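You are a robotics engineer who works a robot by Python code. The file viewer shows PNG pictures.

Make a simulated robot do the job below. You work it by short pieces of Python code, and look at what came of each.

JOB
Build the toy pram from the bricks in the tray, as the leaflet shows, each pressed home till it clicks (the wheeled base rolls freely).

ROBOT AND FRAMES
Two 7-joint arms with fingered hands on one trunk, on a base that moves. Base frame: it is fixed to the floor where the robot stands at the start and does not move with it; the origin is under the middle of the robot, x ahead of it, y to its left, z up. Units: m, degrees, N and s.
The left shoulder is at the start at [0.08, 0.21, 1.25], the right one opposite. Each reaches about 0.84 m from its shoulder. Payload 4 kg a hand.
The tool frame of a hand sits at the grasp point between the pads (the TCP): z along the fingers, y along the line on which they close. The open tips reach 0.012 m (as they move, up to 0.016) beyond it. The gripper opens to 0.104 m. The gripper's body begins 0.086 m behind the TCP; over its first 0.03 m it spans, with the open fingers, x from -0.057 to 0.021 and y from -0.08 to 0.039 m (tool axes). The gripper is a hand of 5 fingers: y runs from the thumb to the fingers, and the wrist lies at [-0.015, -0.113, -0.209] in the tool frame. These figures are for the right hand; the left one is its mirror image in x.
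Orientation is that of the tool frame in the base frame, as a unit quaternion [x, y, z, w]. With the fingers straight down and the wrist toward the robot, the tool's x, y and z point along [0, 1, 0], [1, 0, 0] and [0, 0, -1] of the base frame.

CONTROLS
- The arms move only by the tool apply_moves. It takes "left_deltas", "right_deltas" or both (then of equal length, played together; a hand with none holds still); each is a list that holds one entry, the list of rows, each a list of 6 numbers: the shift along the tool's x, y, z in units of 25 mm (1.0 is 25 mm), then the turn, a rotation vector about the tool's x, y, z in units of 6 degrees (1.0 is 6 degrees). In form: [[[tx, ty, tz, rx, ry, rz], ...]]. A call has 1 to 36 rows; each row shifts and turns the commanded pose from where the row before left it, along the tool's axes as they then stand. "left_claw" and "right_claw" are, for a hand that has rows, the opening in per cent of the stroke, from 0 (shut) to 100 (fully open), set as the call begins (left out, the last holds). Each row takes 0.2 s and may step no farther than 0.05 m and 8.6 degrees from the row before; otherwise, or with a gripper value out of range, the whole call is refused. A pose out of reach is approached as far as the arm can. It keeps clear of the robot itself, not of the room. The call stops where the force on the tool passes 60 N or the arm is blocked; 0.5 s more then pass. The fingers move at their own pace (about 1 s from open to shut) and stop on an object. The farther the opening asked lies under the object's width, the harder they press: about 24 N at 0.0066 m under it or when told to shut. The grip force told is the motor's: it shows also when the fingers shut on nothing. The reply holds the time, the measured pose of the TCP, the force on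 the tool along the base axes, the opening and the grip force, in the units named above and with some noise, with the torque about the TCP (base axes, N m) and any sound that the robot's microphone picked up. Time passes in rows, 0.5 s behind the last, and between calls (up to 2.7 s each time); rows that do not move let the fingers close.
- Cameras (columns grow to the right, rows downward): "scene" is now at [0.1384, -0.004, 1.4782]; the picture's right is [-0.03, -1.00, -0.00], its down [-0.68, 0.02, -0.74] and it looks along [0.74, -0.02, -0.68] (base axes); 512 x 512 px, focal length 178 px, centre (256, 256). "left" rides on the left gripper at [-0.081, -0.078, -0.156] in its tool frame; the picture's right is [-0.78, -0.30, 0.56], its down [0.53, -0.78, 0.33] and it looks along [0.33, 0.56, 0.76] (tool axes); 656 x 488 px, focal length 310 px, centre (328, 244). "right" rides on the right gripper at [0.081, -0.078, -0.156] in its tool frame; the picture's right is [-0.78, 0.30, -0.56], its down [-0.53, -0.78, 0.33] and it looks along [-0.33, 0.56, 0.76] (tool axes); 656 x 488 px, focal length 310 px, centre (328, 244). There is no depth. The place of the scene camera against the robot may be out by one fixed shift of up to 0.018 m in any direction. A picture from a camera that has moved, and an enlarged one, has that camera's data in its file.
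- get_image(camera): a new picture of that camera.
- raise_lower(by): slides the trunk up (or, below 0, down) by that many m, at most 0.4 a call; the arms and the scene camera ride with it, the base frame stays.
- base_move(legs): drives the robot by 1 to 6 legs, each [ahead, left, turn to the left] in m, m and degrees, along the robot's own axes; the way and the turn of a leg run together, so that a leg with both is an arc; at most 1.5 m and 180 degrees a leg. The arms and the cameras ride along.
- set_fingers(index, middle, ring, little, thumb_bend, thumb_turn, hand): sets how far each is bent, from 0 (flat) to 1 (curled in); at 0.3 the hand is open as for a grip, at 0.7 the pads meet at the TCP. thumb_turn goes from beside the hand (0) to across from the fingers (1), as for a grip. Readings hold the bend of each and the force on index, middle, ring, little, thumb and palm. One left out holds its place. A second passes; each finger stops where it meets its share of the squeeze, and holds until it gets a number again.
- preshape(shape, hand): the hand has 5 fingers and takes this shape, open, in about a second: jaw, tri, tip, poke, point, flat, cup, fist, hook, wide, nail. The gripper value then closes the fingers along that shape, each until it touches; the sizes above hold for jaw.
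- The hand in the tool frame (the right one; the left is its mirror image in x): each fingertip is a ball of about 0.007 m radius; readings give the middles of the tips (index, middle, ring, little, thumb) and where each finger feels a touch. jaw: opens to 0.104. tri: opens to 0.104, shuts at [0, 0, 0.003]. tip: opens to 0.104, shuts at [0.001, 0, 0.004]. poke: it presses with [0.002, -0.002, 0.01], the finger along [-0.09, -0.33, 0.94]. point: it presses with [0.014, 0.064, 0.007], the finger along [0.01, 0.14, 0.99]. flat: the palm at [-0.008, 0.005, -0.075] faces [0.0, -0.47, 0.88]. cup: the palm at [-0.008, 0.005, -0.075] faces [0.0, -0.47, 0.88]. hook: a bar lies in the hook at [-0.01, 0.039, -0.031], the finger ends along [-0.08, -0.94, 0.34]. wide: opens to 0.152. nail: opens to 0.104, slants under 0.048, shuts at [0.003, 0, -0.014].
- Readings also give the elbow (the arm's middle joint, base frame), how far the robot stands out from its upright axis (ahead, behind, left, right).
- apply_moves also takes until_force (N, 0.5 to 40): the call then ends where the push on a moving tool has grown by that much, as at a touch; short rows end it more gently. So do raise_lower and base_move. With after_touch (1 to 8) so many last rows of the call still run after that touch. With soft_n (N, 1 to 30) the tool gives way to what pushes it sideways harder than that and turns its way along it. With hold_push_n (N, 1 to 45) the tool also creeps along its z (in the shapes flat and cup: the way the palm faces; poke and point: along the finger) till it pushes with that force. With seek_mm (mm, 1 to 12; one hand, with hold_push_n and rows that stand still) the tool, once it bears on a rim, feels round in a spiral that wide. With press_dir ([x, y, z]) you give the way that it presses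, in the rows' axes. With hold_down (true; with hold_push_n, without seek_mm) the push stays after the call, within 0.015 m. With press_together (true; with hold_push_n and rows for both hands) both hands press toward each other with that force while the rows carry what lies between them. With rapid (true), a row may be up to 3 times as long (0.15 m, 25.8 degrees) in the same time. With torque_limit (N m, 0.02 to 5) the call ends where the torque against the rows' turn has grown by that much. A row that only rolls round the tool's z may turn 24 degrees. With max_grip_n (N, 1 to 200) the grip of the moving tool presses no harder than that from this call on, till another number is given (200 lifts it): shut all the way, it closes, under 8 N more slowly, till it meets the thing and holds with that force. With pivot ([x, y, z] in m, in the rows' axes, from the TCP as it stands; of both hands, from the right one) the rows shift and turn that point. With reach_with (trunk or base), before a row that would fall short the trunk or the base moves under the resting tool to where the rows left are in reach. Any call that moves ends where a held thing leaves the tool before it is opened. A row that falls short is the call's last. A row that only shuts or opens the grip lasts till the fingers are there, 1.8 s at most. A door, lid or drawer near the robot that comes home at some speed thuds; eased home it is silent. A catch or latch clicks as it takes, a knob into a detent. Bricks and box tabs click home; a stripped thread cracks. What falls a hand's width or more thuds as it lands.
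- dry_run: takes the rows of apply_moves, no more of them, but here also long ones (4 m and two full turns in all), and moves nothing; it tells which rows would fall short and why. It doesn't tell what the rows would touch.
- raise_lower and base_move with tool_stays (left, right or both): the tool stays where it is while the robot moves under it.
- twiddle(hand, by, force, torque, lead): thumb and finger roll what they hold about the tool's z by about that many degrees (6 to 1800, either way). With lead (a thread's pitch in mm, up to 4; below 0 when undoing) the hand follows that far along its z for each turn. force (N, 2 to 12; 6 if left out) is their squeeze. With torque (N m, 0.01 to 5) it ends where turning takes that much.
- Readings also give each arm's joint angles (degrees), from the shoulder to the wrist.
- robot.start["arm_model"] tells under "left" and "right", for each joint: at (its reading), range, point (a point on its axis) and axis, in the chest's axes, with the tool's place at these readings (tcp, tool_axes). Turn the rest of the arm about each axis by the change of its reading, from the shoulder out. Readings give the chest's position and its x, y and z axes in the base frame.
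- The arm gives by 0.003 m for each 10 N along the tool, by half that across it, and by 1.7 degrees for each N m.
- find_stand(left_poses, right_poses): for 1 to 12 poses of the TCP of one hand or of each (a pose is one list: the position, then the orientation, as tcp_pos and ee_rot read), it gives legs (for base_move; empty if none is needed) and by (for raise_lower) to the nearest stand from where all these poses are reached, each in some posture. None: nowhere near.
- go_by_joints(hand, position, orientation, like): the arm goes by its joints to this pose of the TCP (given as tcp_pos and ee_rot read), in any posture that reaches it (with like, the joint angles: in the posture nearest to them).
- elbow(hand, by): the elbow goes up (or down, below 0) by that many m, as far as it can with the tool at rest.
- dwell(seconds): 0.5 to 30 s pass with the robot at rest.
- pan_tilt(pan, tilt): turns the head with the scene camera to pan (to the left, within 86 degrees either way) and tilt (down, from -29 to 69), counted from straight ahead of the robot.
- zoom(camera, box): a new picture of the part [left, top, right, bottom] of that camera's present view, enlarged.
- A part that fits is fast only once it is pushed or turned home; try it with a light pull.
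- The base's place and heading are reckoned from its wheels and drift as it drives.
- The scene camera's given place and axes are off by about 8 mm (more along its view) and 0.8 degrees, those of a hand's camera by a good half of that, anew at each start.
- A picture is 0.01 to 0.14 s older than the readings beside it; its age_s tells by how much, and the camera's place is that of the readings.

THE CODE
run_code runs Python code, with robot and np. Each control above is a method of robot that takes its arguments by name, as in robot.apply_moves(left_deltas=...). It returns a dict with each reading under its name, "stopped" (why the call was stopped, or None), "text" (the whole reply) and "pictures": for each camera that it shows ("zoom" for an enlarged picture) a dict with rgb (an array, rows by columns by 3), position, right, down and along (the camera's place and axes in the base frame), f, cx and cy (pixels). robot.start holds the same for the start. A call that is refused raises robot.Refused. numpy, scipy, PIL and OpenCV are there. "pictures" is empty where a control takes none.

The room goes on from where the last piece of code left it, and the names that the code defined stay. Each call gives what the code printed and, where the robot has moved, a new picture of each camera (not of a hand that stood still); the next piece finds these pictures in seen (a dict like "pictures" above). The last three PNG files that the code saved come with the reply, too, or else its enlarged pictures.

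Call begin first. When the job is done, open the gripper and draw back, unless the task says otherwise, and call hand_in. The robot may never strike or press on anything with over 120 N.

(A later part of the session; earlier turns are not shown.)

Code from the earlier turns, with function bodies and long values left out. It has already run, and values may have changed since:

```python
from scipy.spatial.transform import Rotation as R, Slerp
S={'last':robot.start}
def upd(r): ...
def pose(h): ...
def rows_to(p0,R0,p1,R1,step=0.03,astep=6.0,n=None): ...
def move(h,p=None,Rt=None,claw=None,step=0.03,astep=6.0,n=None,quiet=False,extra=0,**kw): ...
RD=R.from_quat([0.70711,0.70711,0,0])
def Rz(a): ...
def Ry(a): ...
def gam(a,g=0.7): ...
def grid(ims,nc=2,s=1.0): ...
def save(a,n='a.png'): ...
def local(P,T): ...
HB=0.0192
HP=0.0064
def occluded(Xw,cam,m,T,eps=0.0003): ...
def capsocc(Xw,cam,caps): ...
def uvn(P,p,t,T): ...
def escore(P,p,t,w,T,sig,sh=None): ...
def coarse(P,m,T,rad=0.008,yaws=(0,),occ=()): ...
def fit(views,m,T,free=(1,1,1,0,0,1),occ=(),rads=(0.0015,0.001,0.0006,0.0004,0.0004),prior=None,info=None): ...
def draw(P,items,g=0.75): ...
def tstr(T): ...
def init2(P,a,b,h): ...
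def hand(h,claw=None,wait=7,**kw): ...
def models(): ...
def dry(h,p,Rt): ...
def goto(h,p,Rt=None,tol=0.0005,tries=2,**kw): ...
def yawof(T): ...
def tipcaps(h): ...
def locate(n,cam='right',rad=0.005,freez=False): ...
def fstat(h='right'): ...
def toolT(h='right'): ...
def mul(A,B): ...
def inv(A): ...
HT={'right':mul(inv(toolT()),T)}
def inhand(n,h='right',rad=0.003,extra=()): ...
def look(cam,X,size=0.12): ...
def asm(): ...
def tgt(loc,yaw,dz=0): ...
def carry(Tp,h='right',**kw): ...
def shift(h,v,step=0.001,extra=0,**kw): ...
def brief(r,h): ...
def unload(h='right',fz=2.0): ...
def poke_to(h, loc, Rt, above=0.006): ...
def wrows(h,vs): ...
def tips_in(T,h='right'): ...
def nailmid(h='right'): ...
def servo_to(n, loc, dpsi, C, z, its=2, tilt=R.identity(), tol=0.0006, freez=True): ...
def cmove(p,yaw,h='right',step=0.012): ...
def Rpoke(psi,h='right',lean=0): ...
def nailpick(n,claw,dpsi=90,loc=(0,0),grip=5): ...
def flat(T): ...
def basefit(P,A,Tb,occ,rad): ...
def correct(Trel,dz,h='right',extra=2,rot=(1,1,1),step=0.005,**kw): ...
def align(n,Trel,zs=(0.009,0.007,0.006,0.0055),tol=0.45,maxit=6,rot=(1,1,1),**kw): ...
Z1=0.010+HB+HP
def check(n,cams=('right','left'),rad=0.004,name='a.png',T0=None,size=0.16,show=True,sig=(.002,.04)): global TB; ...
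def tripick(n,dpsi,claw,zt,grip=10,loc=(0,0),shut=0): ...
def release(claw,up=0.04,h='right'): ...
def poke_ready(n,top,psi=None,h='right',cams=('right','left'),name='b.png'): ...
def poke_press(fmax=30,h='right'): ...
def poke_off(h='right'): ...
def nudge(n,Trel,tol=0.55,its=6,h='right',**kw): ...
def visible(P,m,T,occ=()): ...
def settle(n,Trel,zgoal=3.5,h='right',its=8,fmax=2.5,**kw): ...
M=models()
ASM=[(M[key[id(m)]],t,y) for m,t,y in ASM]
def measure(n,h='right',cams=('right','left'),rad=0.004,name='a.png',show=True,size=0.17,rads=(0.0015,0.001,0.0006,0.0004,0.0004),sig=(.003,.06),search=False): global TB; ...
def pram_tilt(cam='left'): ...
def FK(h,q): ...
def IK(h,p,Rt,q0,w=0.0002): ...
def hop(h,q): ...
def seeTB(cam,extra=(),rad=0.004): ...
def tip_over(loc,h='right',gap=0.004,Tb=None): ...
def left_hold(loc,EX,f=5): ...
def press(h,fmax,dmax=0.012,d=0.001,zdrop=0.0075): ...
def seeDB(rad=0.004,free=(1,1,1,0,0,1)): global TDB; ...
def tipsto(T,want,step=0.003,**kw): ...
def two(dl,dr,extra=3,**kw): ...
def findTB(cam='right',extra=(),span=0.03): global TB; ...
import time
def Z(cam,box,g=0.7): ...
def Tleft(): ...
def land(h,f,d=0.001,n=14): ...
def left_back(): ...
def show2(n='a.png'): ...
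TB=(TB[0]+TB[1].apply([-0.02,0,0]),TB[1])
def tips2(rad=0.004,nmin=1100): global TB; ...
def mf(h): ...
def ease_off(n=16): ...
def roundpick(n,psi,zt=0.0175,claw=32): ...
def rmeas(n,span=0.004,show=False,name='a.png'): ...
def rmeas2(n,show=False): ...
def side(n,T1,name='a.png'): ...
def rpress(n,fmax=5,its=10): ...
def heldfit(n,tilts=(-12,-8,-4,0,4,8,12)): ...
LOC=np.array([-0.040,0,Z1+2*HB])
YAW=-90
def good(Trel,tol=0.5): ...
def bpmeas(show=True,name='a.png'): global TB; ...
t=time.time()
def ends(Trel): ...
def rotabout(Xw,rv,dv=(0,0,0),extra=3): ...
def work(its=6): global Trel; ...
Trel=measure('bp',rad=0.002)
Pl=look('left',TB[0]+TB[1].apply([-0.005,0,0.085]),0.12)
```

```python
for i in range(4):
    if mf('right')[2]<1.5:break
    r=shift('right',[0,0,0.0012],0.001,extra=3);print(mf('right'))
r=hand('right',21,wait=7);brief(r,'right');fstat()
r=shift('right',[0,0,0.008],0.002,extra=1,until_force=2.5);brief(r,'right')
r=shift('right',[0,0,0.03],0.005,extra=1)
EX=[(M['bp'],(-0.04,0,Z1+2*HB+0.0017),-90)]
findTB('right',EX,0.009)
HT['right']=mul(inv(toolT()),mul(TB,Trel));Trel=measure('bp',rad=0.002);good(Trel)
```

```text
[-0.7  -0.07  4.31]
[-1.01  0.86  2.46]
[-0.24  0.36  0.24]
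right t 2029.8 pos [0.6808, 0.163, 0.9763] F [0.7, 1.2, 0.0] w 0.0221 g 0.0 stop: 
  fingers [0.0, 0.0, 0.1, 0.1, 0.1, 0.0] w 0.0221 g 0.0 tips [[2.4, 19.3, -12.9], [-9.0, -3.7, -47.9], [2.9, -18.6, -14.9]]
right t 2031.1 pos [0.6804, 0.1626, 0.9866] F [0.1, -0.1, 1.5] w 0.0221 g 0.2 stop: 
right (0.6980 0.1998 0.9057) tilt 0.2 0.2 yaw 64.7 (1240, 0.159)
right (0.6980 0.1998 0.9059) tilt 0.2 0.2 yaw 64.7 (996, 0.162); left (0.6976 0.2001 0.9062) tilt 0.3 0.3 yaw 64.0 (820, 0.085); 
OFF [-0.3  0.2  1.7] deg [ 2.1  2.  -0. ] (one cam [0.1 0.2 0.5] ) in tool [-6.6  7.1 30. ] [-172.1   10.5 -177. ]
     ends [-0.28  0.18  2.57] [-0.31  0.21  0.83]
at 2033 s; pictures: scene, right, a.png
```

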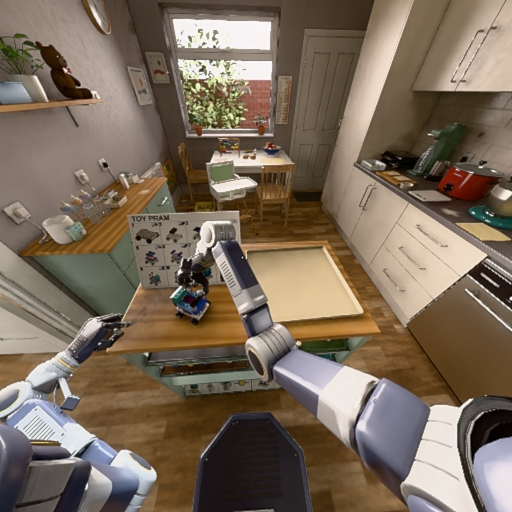

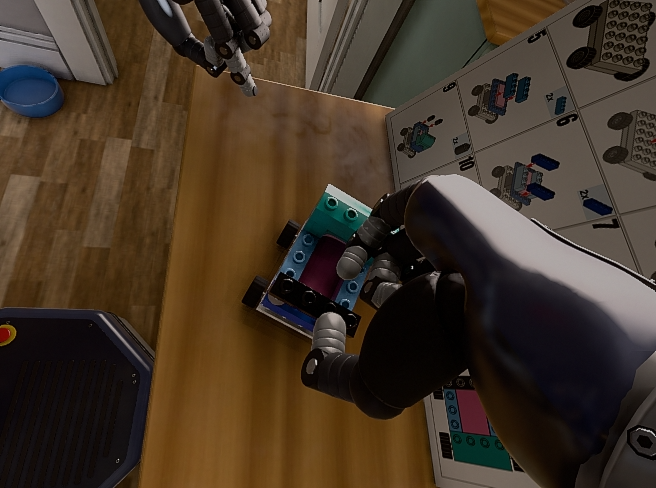

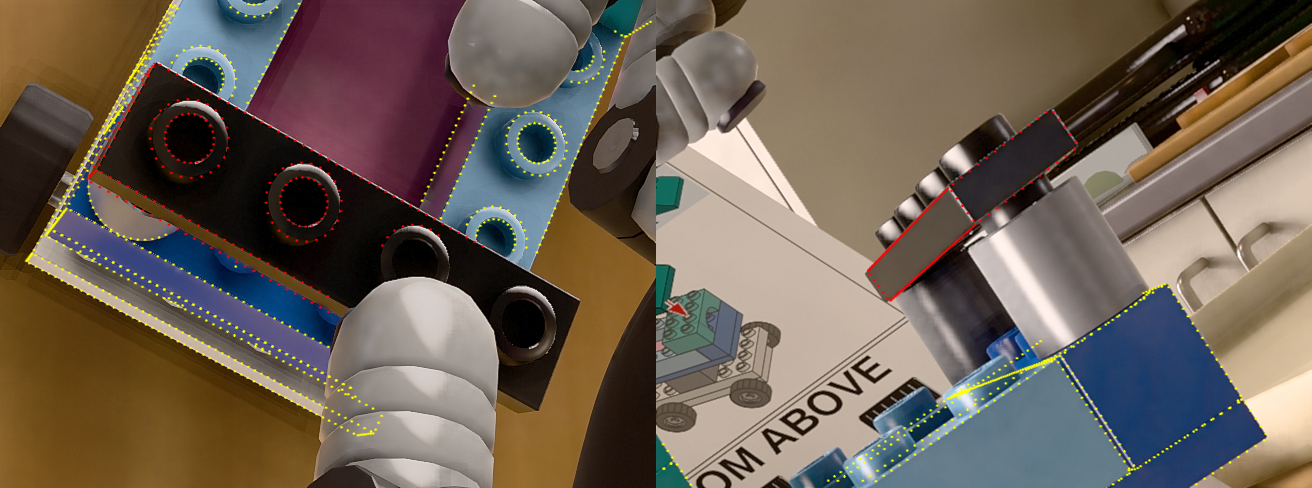

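```python
r=shift('right',TB[1].apply([-0.02,0,0.025]),0.01)
upd(robot.preshape(shape='poke',hand='right'));r=hand('right',None,wait=6,max_grip_n=12)
RpR=Rpoke(35,'right')
def pokestud(loc,fmax=6.3):
    global TB
    for g in (0.008,0.004,0.002):
        tip_over(loc,'right',g);TB=seeTB('right',EX,0.003);a=tips_in(TB)[0];print(a,S['fit'])
        if S['fit'][0]<900:raise RuntimeError('fit lost')
    if np.abs(a[:2]-loc[:2]*1000).max()>1.0:
        shift('right',TB[1].apply(np.r_[(loc[:2]*1000-a[:2])*0.0006,0]),0.001,extra=2)
    S['click']=False
    for i in range(16):
        F=mf('right');TB=seeTB('right',EX,0.003);a=tips_in(TB)[0];print('   ',a,F.round(1),S['fit'][0],TB[1].as_euler('xyz',degrees=True)[:2].round(1))
        if S['fit'][0]<900 or F[2]>fmax or np.abs(a[:2]-loc[:2]*1000).max()>3.3:break
        lat=np.clip(F[:2]*0.0003,-0.0004,0.0004) if F[2]>1 else TB[1].apply(np.r_[(loc[:2]*1000-a[:2])*0.0003,0])[:2]
        r=shift('right',np.r_[lat,-0.0008],0.001,extra=3)
        if 'heard' in r['text']:brief(r,'right');S['click']='click' in r['text'];break
locH=np.array([-0.040,0.0235,Z1+2*HB+HP+0.0042+0.0026])
X=TB[0]+TB[1].apply(locH)
move('right',X+TB[1].apply([-0.01,0,0.05]),RpR,quiet=True,astep=4);goto('right',X+[0,0,0.028],RpR)
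findTB('right',EX,0.006)
pokestud(locH)
Tq=check('bp',rad=0.002,T0=(LOC+[0,0,0.0005],Rz(YAW)),size=0.19);good(Tq)
```

```text
right (0.6989 0.2002 0.9069) tilt -0.1 0.3 yaw 64.6 (2016, 0.153)
[-40.8  23.1 103.1] (1751, 0.125)
[-39.5  23.3  97.6] (1690, 0.132)
[-40.   24.5  96.6] (1636, 0.127)
    [-39.6  24.4  96.4] [ 0.   0.2 -0.2] 1623 [0.1 0.1]
    [-40.2  23.3  95.8] [-0.1  0.5  0.1] 1666 [-0.   0.2]
    [-40.4  23.3  95.2] [-0.1 -0.6 -0. ] 1698 [0.1 0.3]
    [-39.8  23.3  93.5] [0.2 0.1 0. ] 1669 [0.1 0.1]
    [-39.6  24.6  92.4] [ 0.4  0.  -0.2] 1603 [0.1 0.1]
    [-41.1  23.5  92.6] [-0.1 -0.1  1. ] 1661 [0.1 0.2]
    [-40.2  23.2  92.9] [0.3 0.1 1.2] 1649 [0.1 0.2]
    [-40.4  22.4  92.6] [-0.2 -0.2  2.9] 1655 [0.1 0.2]
    [-40.4  22.4  92.2] [-0.3 -0.4  2.7] 1651 [0.1 0.2]
    [-40.   22.6  90.5] [0.1 0.1 2.7] 1651 [0.1 0.1]
    [-40.6  23.6  90.1] [0.2 0.1 2.7] 1616 [0.  0.2]
right t 2054.9 pos [0.6615, 0.1716, 0.9992] F [-0.6, 0.4, 3.1] w 0.0 g 0.0 stop: 
   ! heard: click
right (0.6990 0.2008 0.9057) tilt 0.0 0.1 yaw 64.5 (1729, 0.162); left (0.6977 0.2017 0.9065) tilt 0.0 0.2 yaw 65.2 (895, 0.12); 
OFF mm [-0.59 -0.02  0.35] deg [-0.5 -0.3 -0.5] (192, 0.136)
     ends [-0.39 -0.02  0.14] [-0.8  -0.02  0.55]
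at 2055 s; pictures: scene, right, a.png
```

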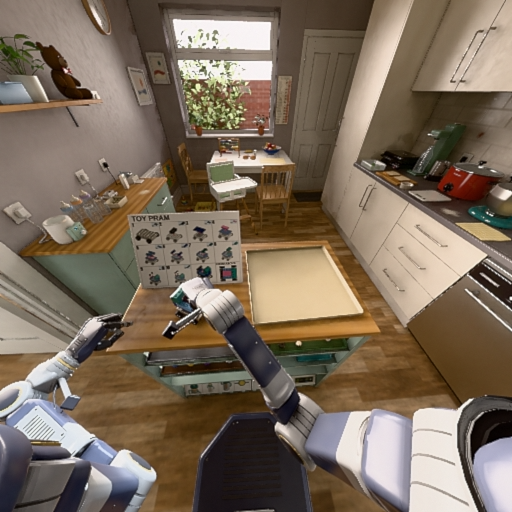

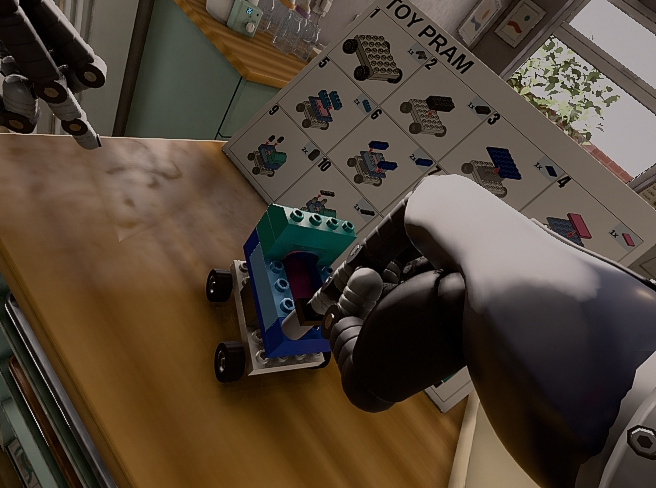

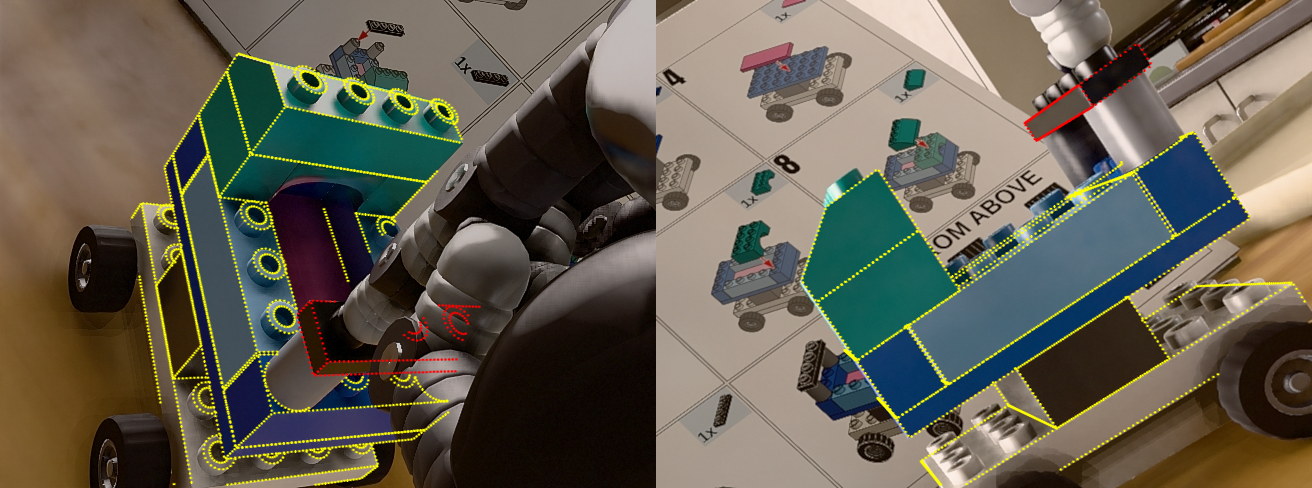

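```python
r=shift('right',[0,0,0.004],0.001,extra=1);r=shift('right',[0,0,0.012],0.004,extra=1)
EX=[(M['bp'],(-0.04,0,Z1+2*HB),-90)]
TB=seeTB('right',EX,0.004)
locH=np.array([-0.040,-0.0235,Z1+2*HB+HP+0.0042+0.0003])
tip_over(locH,'right',0.013)
pokestud(locH,4.4)
print(S['click'])
r=shift('right',[0,0,0.005],0.001,extra=1);r=shift('right',[0,0,0.025],0.005,extra=1)
Tq=check('bp',rad=0.002,T0=(LOC+[0,0,0.0005],Rz(YAW)),size=0.19);good(Tq)
```

```text
[-38.9 -21.6 100.4] (2066, 0.13)
[-40.5 -23.6  96.5] (2005, 0.128)
[-39.9 -24.2  93.8] (2016, 0.131)
    [-39.9 -24.2  93.8] [ 0.   0.1 -0.1] 2018 [-0.1  0.1]
    [-39.7 -23.9  92.7] [-0.2  0.1  0.2] 2028 [0.1 0.1]
    [-39.7 -23.9  92. ] [0.3 0.1 0.1] 2004 [-0.  0.]
    [-39.2 -23.5  92.1] [0.2 0.1 0.2] 2012 [-0.1  0.1]
    [-39.1 -23.5  91.5] [0.2 0.  0.3] 2006 [-0.1  0.1]
    [-40.3 -23.   90.1] [-0.5  0.1  0.9] 1977 [-0.   0.1]
    [-40.7 -23.2  89.3] [-0.5  0.4  2.6] 1963 [0.1 0. ]
    [-38.4 -23.2  89.9] [-0.9  0.4  3.2] 1989 [ 0.1 -0. ]
    [-39.6 -23.7  90.5] [0.3 0.2 4.9] 1985 [-0.1  0.1]
False
right (0.7002 0.2035 0.9066) tilt 0.1 0.2 yaw 64.6 (1908, 0.156); left (0.6991 0.2030 0.9063) tilt 0.2 0.3 yaw 64.5 (975, 0.088); 
OFF mm [-0.19  0.09  0.23] deg [ 0.  -0.8  0.1] (450, 0.126)
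     ends [-0.21  0.09  0.23] [-0.16  0.09  0.23]
at 2075 s; pictures: scene, right, a.png
```

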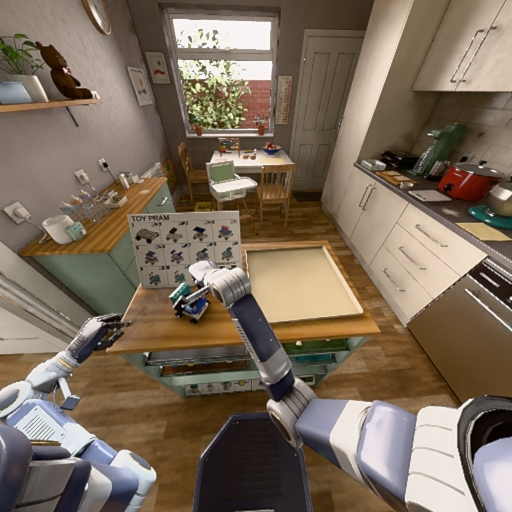

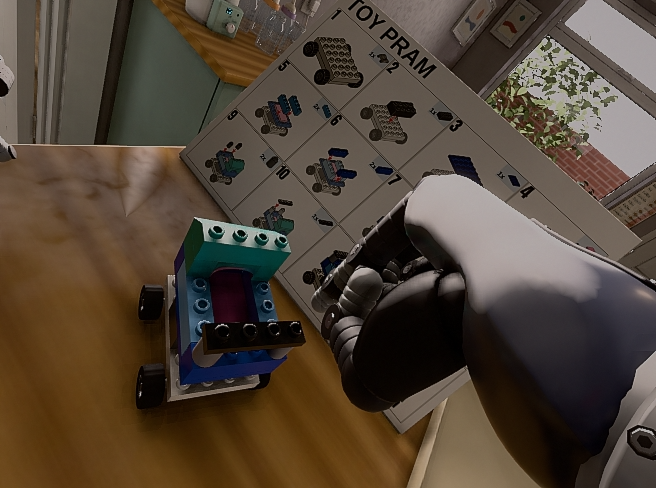

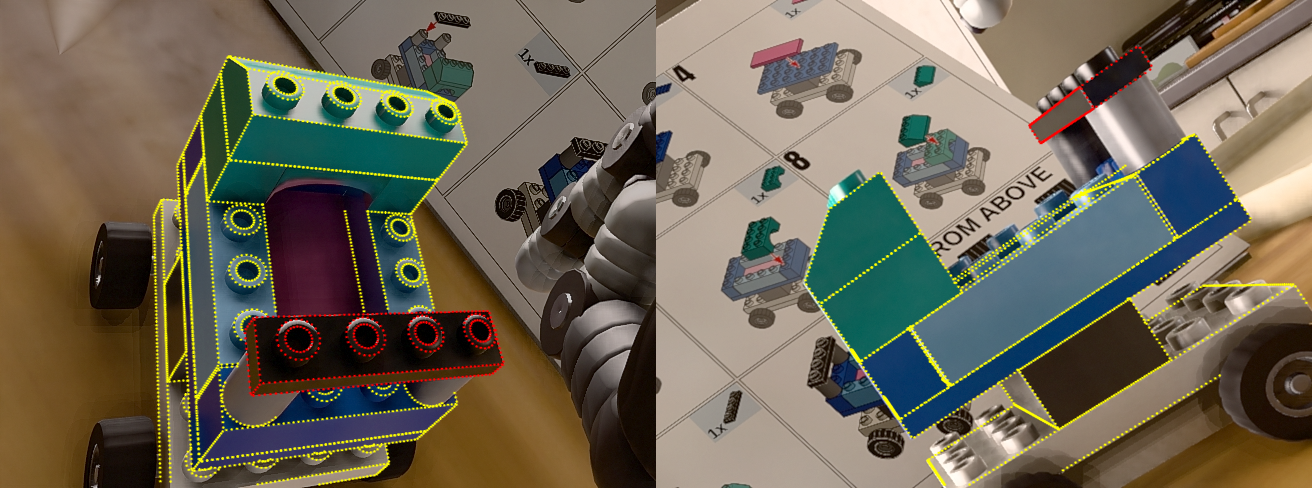

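```python
ASM.append((M['bp'],(-0.04,0,Z1+2*HB),-90));EX=[]
move('right',[0.70,0.09,1.04],None,quiet=True,step=0.02)
Rv=Rz(52)*Ry(-48)*RD;Xv=np.array([0.725,0.08,0.955]);print(dry('right',Xv,Rv),Xv+Rv.apply([0.081,-0.078,-0.156]),Xv+Rv.apply([-0.015,-0.113,-0.209]))
move('right',Xv,Rv,extra=2,until_force=6,step=0.015,astep=4)
def V(cam,loc,s): return gam(look(cam,TB[0]+TB[1].apply(loc),s)['rgb'],0.6)
save(grid([V('right',[-0.04,0,0.065],0.085),V('right',[-0.03,0,0.022],0.095),V('left',[0.025,0.03,0.05],0.075),V('left',[-0.025,0.03,0.05],0.075)],2),'a.png')
save(grid([V('left',[0,0.03,0.02],0.06),V('right',[0,0,0.04],0.16)],2),'b.png')
```

```text
every row is in reach [ 0.5577 -0.0026  1.0014] [ 0.5946 -0.1112  1.0109]
right t 2080.4 pos [0.7242, 0.0807, 0.9559] F [-0.2, -0.3, 0.6] w 0.0 g 0.1 stop:
at 2080 s; pictures: scene, right, a.png, b.png
```

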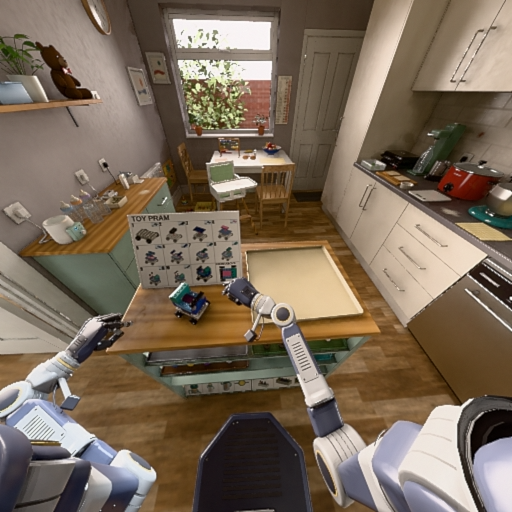

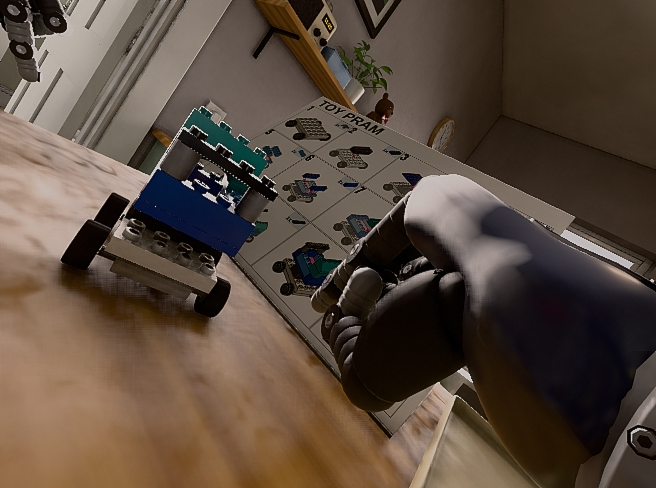

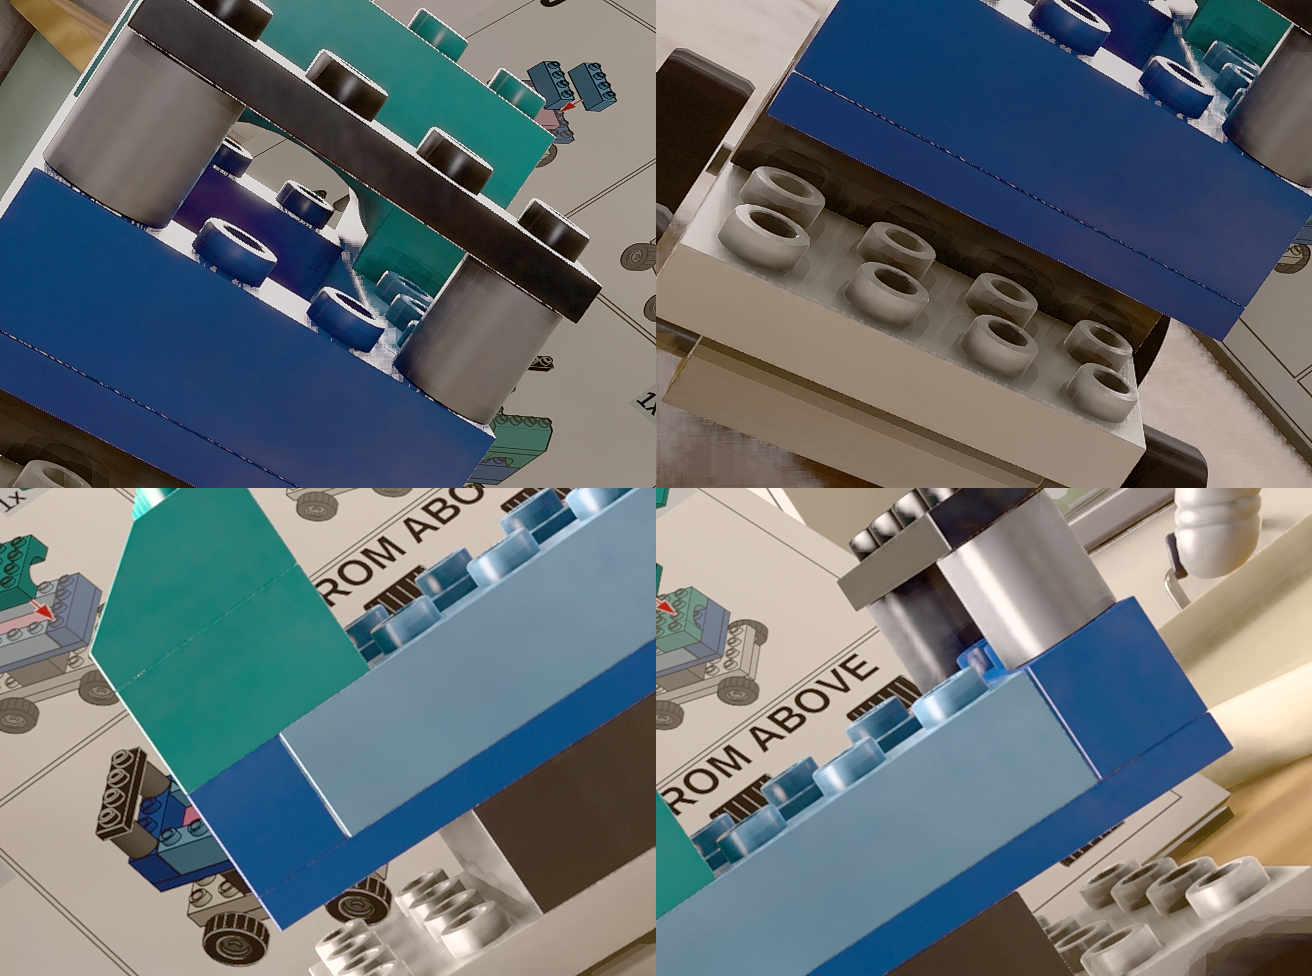

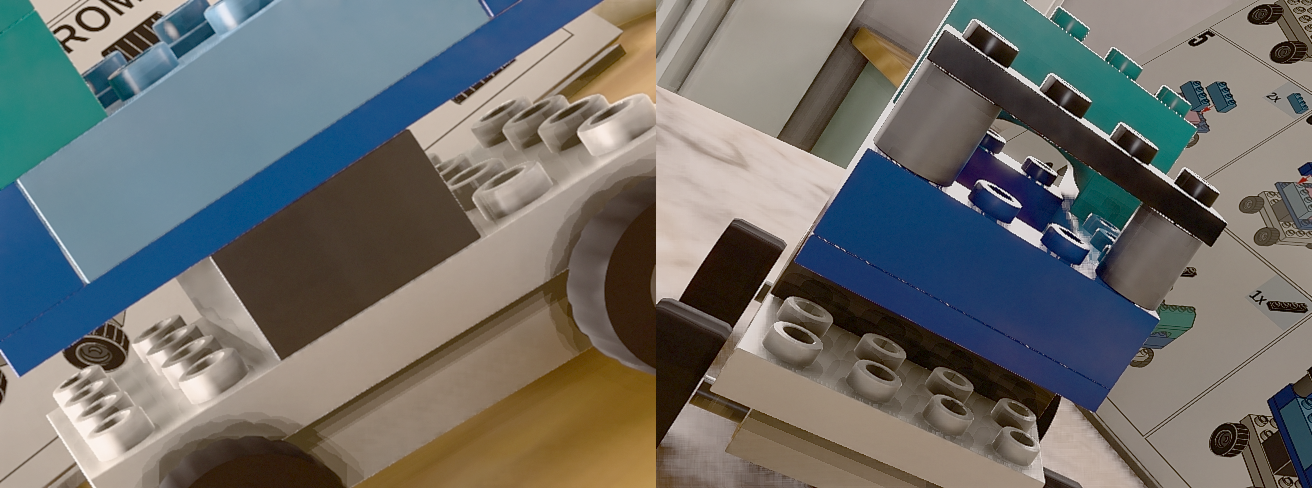

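```python
r=move('right',[0.70,0.04,1.04],Rz(45)*Ry(-25)*RD,step=0.02,astep=4,until_force=6,quiet=True)
r=move('right',[0.62,-0.22,1.08],Rz(10)*RD,step=0.03,astep=5)
r=move('left',[0.58,0.44,1.04],Rz(-25)*Ry(-35)*RD,step=0.02,astep=4)
upd(robot.preshape(shape='jaw',hand='right'));upd(robot.preshape(shape='jaw',hand='left'))
r=upd(robot.apply_moves(left_deltas=[[[0]*6]*7],right_deltas=[[[0]*6]*7],left_claw=100,right_claw=100));brief(r,'left');brief(r,'right')
r=upd(robot.dwell(seconds=3));brief(r,'right')
a=gam(robot.zoom(camera='scene',box=[100,195,390,365])['pictures']['zoom']['rgb'],0.8);save(a,'a.png')
save(gam(look('left',TB[0]+[0,0,0.035],0.2)['rgb'],0.75),'b.png')
```

```text
right t 2087.7 pos [0.6207, -0.2205, 1.0743] F [-0.2, 0.4, 0.3] w 0.0 g 0.1 stop: 
left t 2089.5 pos [0.5781, 0.4397, 1.0395] F [-0.3, 0.6, 0.5] w 0.0 g 0.1 stop: 
left t 2093.0 pos [0.5787, 0.4396, 1.0387] F [-0.7, 0.0, 0.8] w 0.1029 g 0.0 stop: 
right t 2093.0 pos [0.6208, -0.2212, 1.0745] F [0.2, -0.8, 0.0] w 0.0983 g 0.1 stop: 
right t 2096.0 pos [0.6208, -0.2212, 1.0745] F [-0.3, -0.3, 0.4] w 0.0983 g 0.1 stop:
at 2096 s; pictures: scene, right, left, a.png, b.png
```

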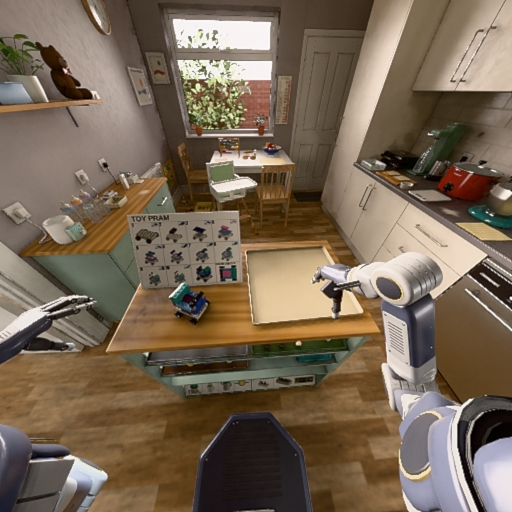

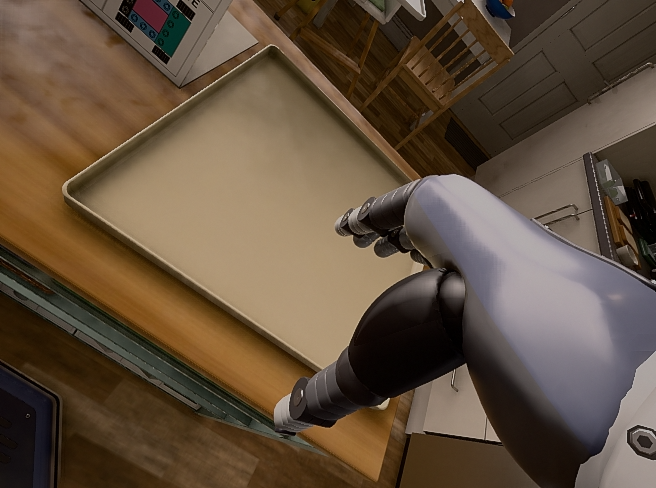

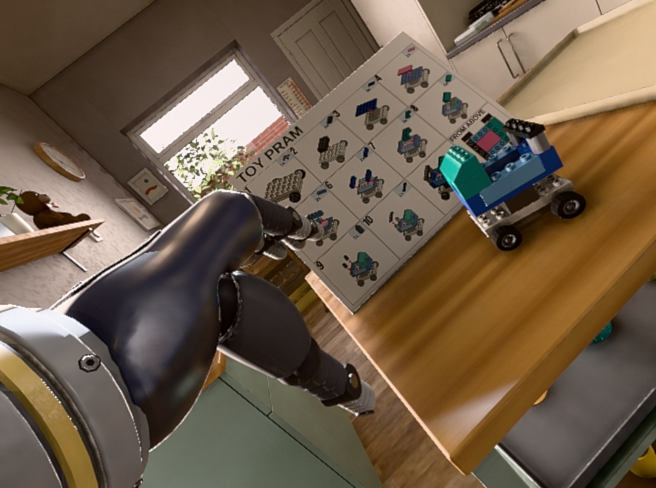

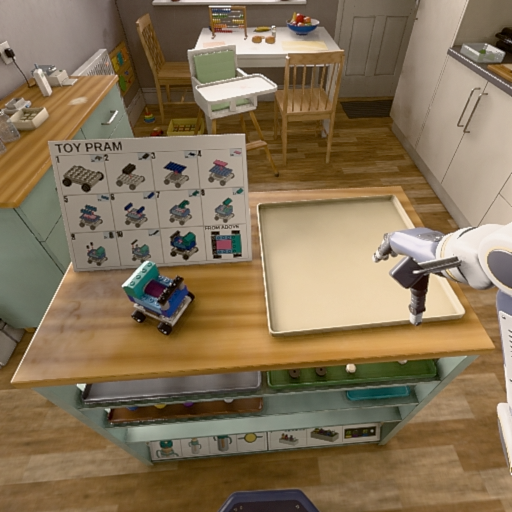

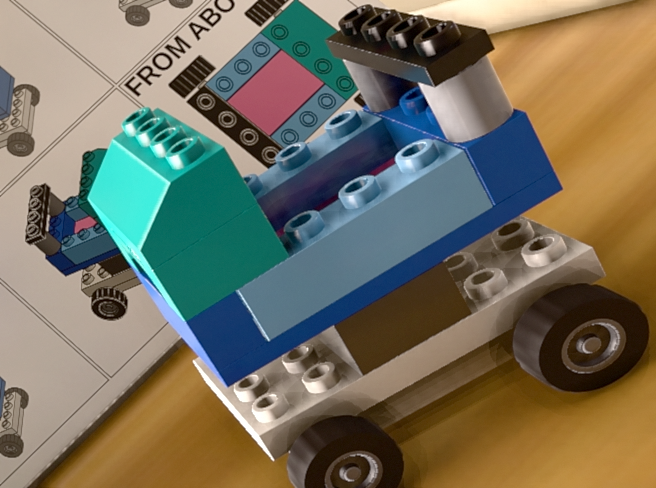

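Request:
hand_in()

```text
Handed in.
```

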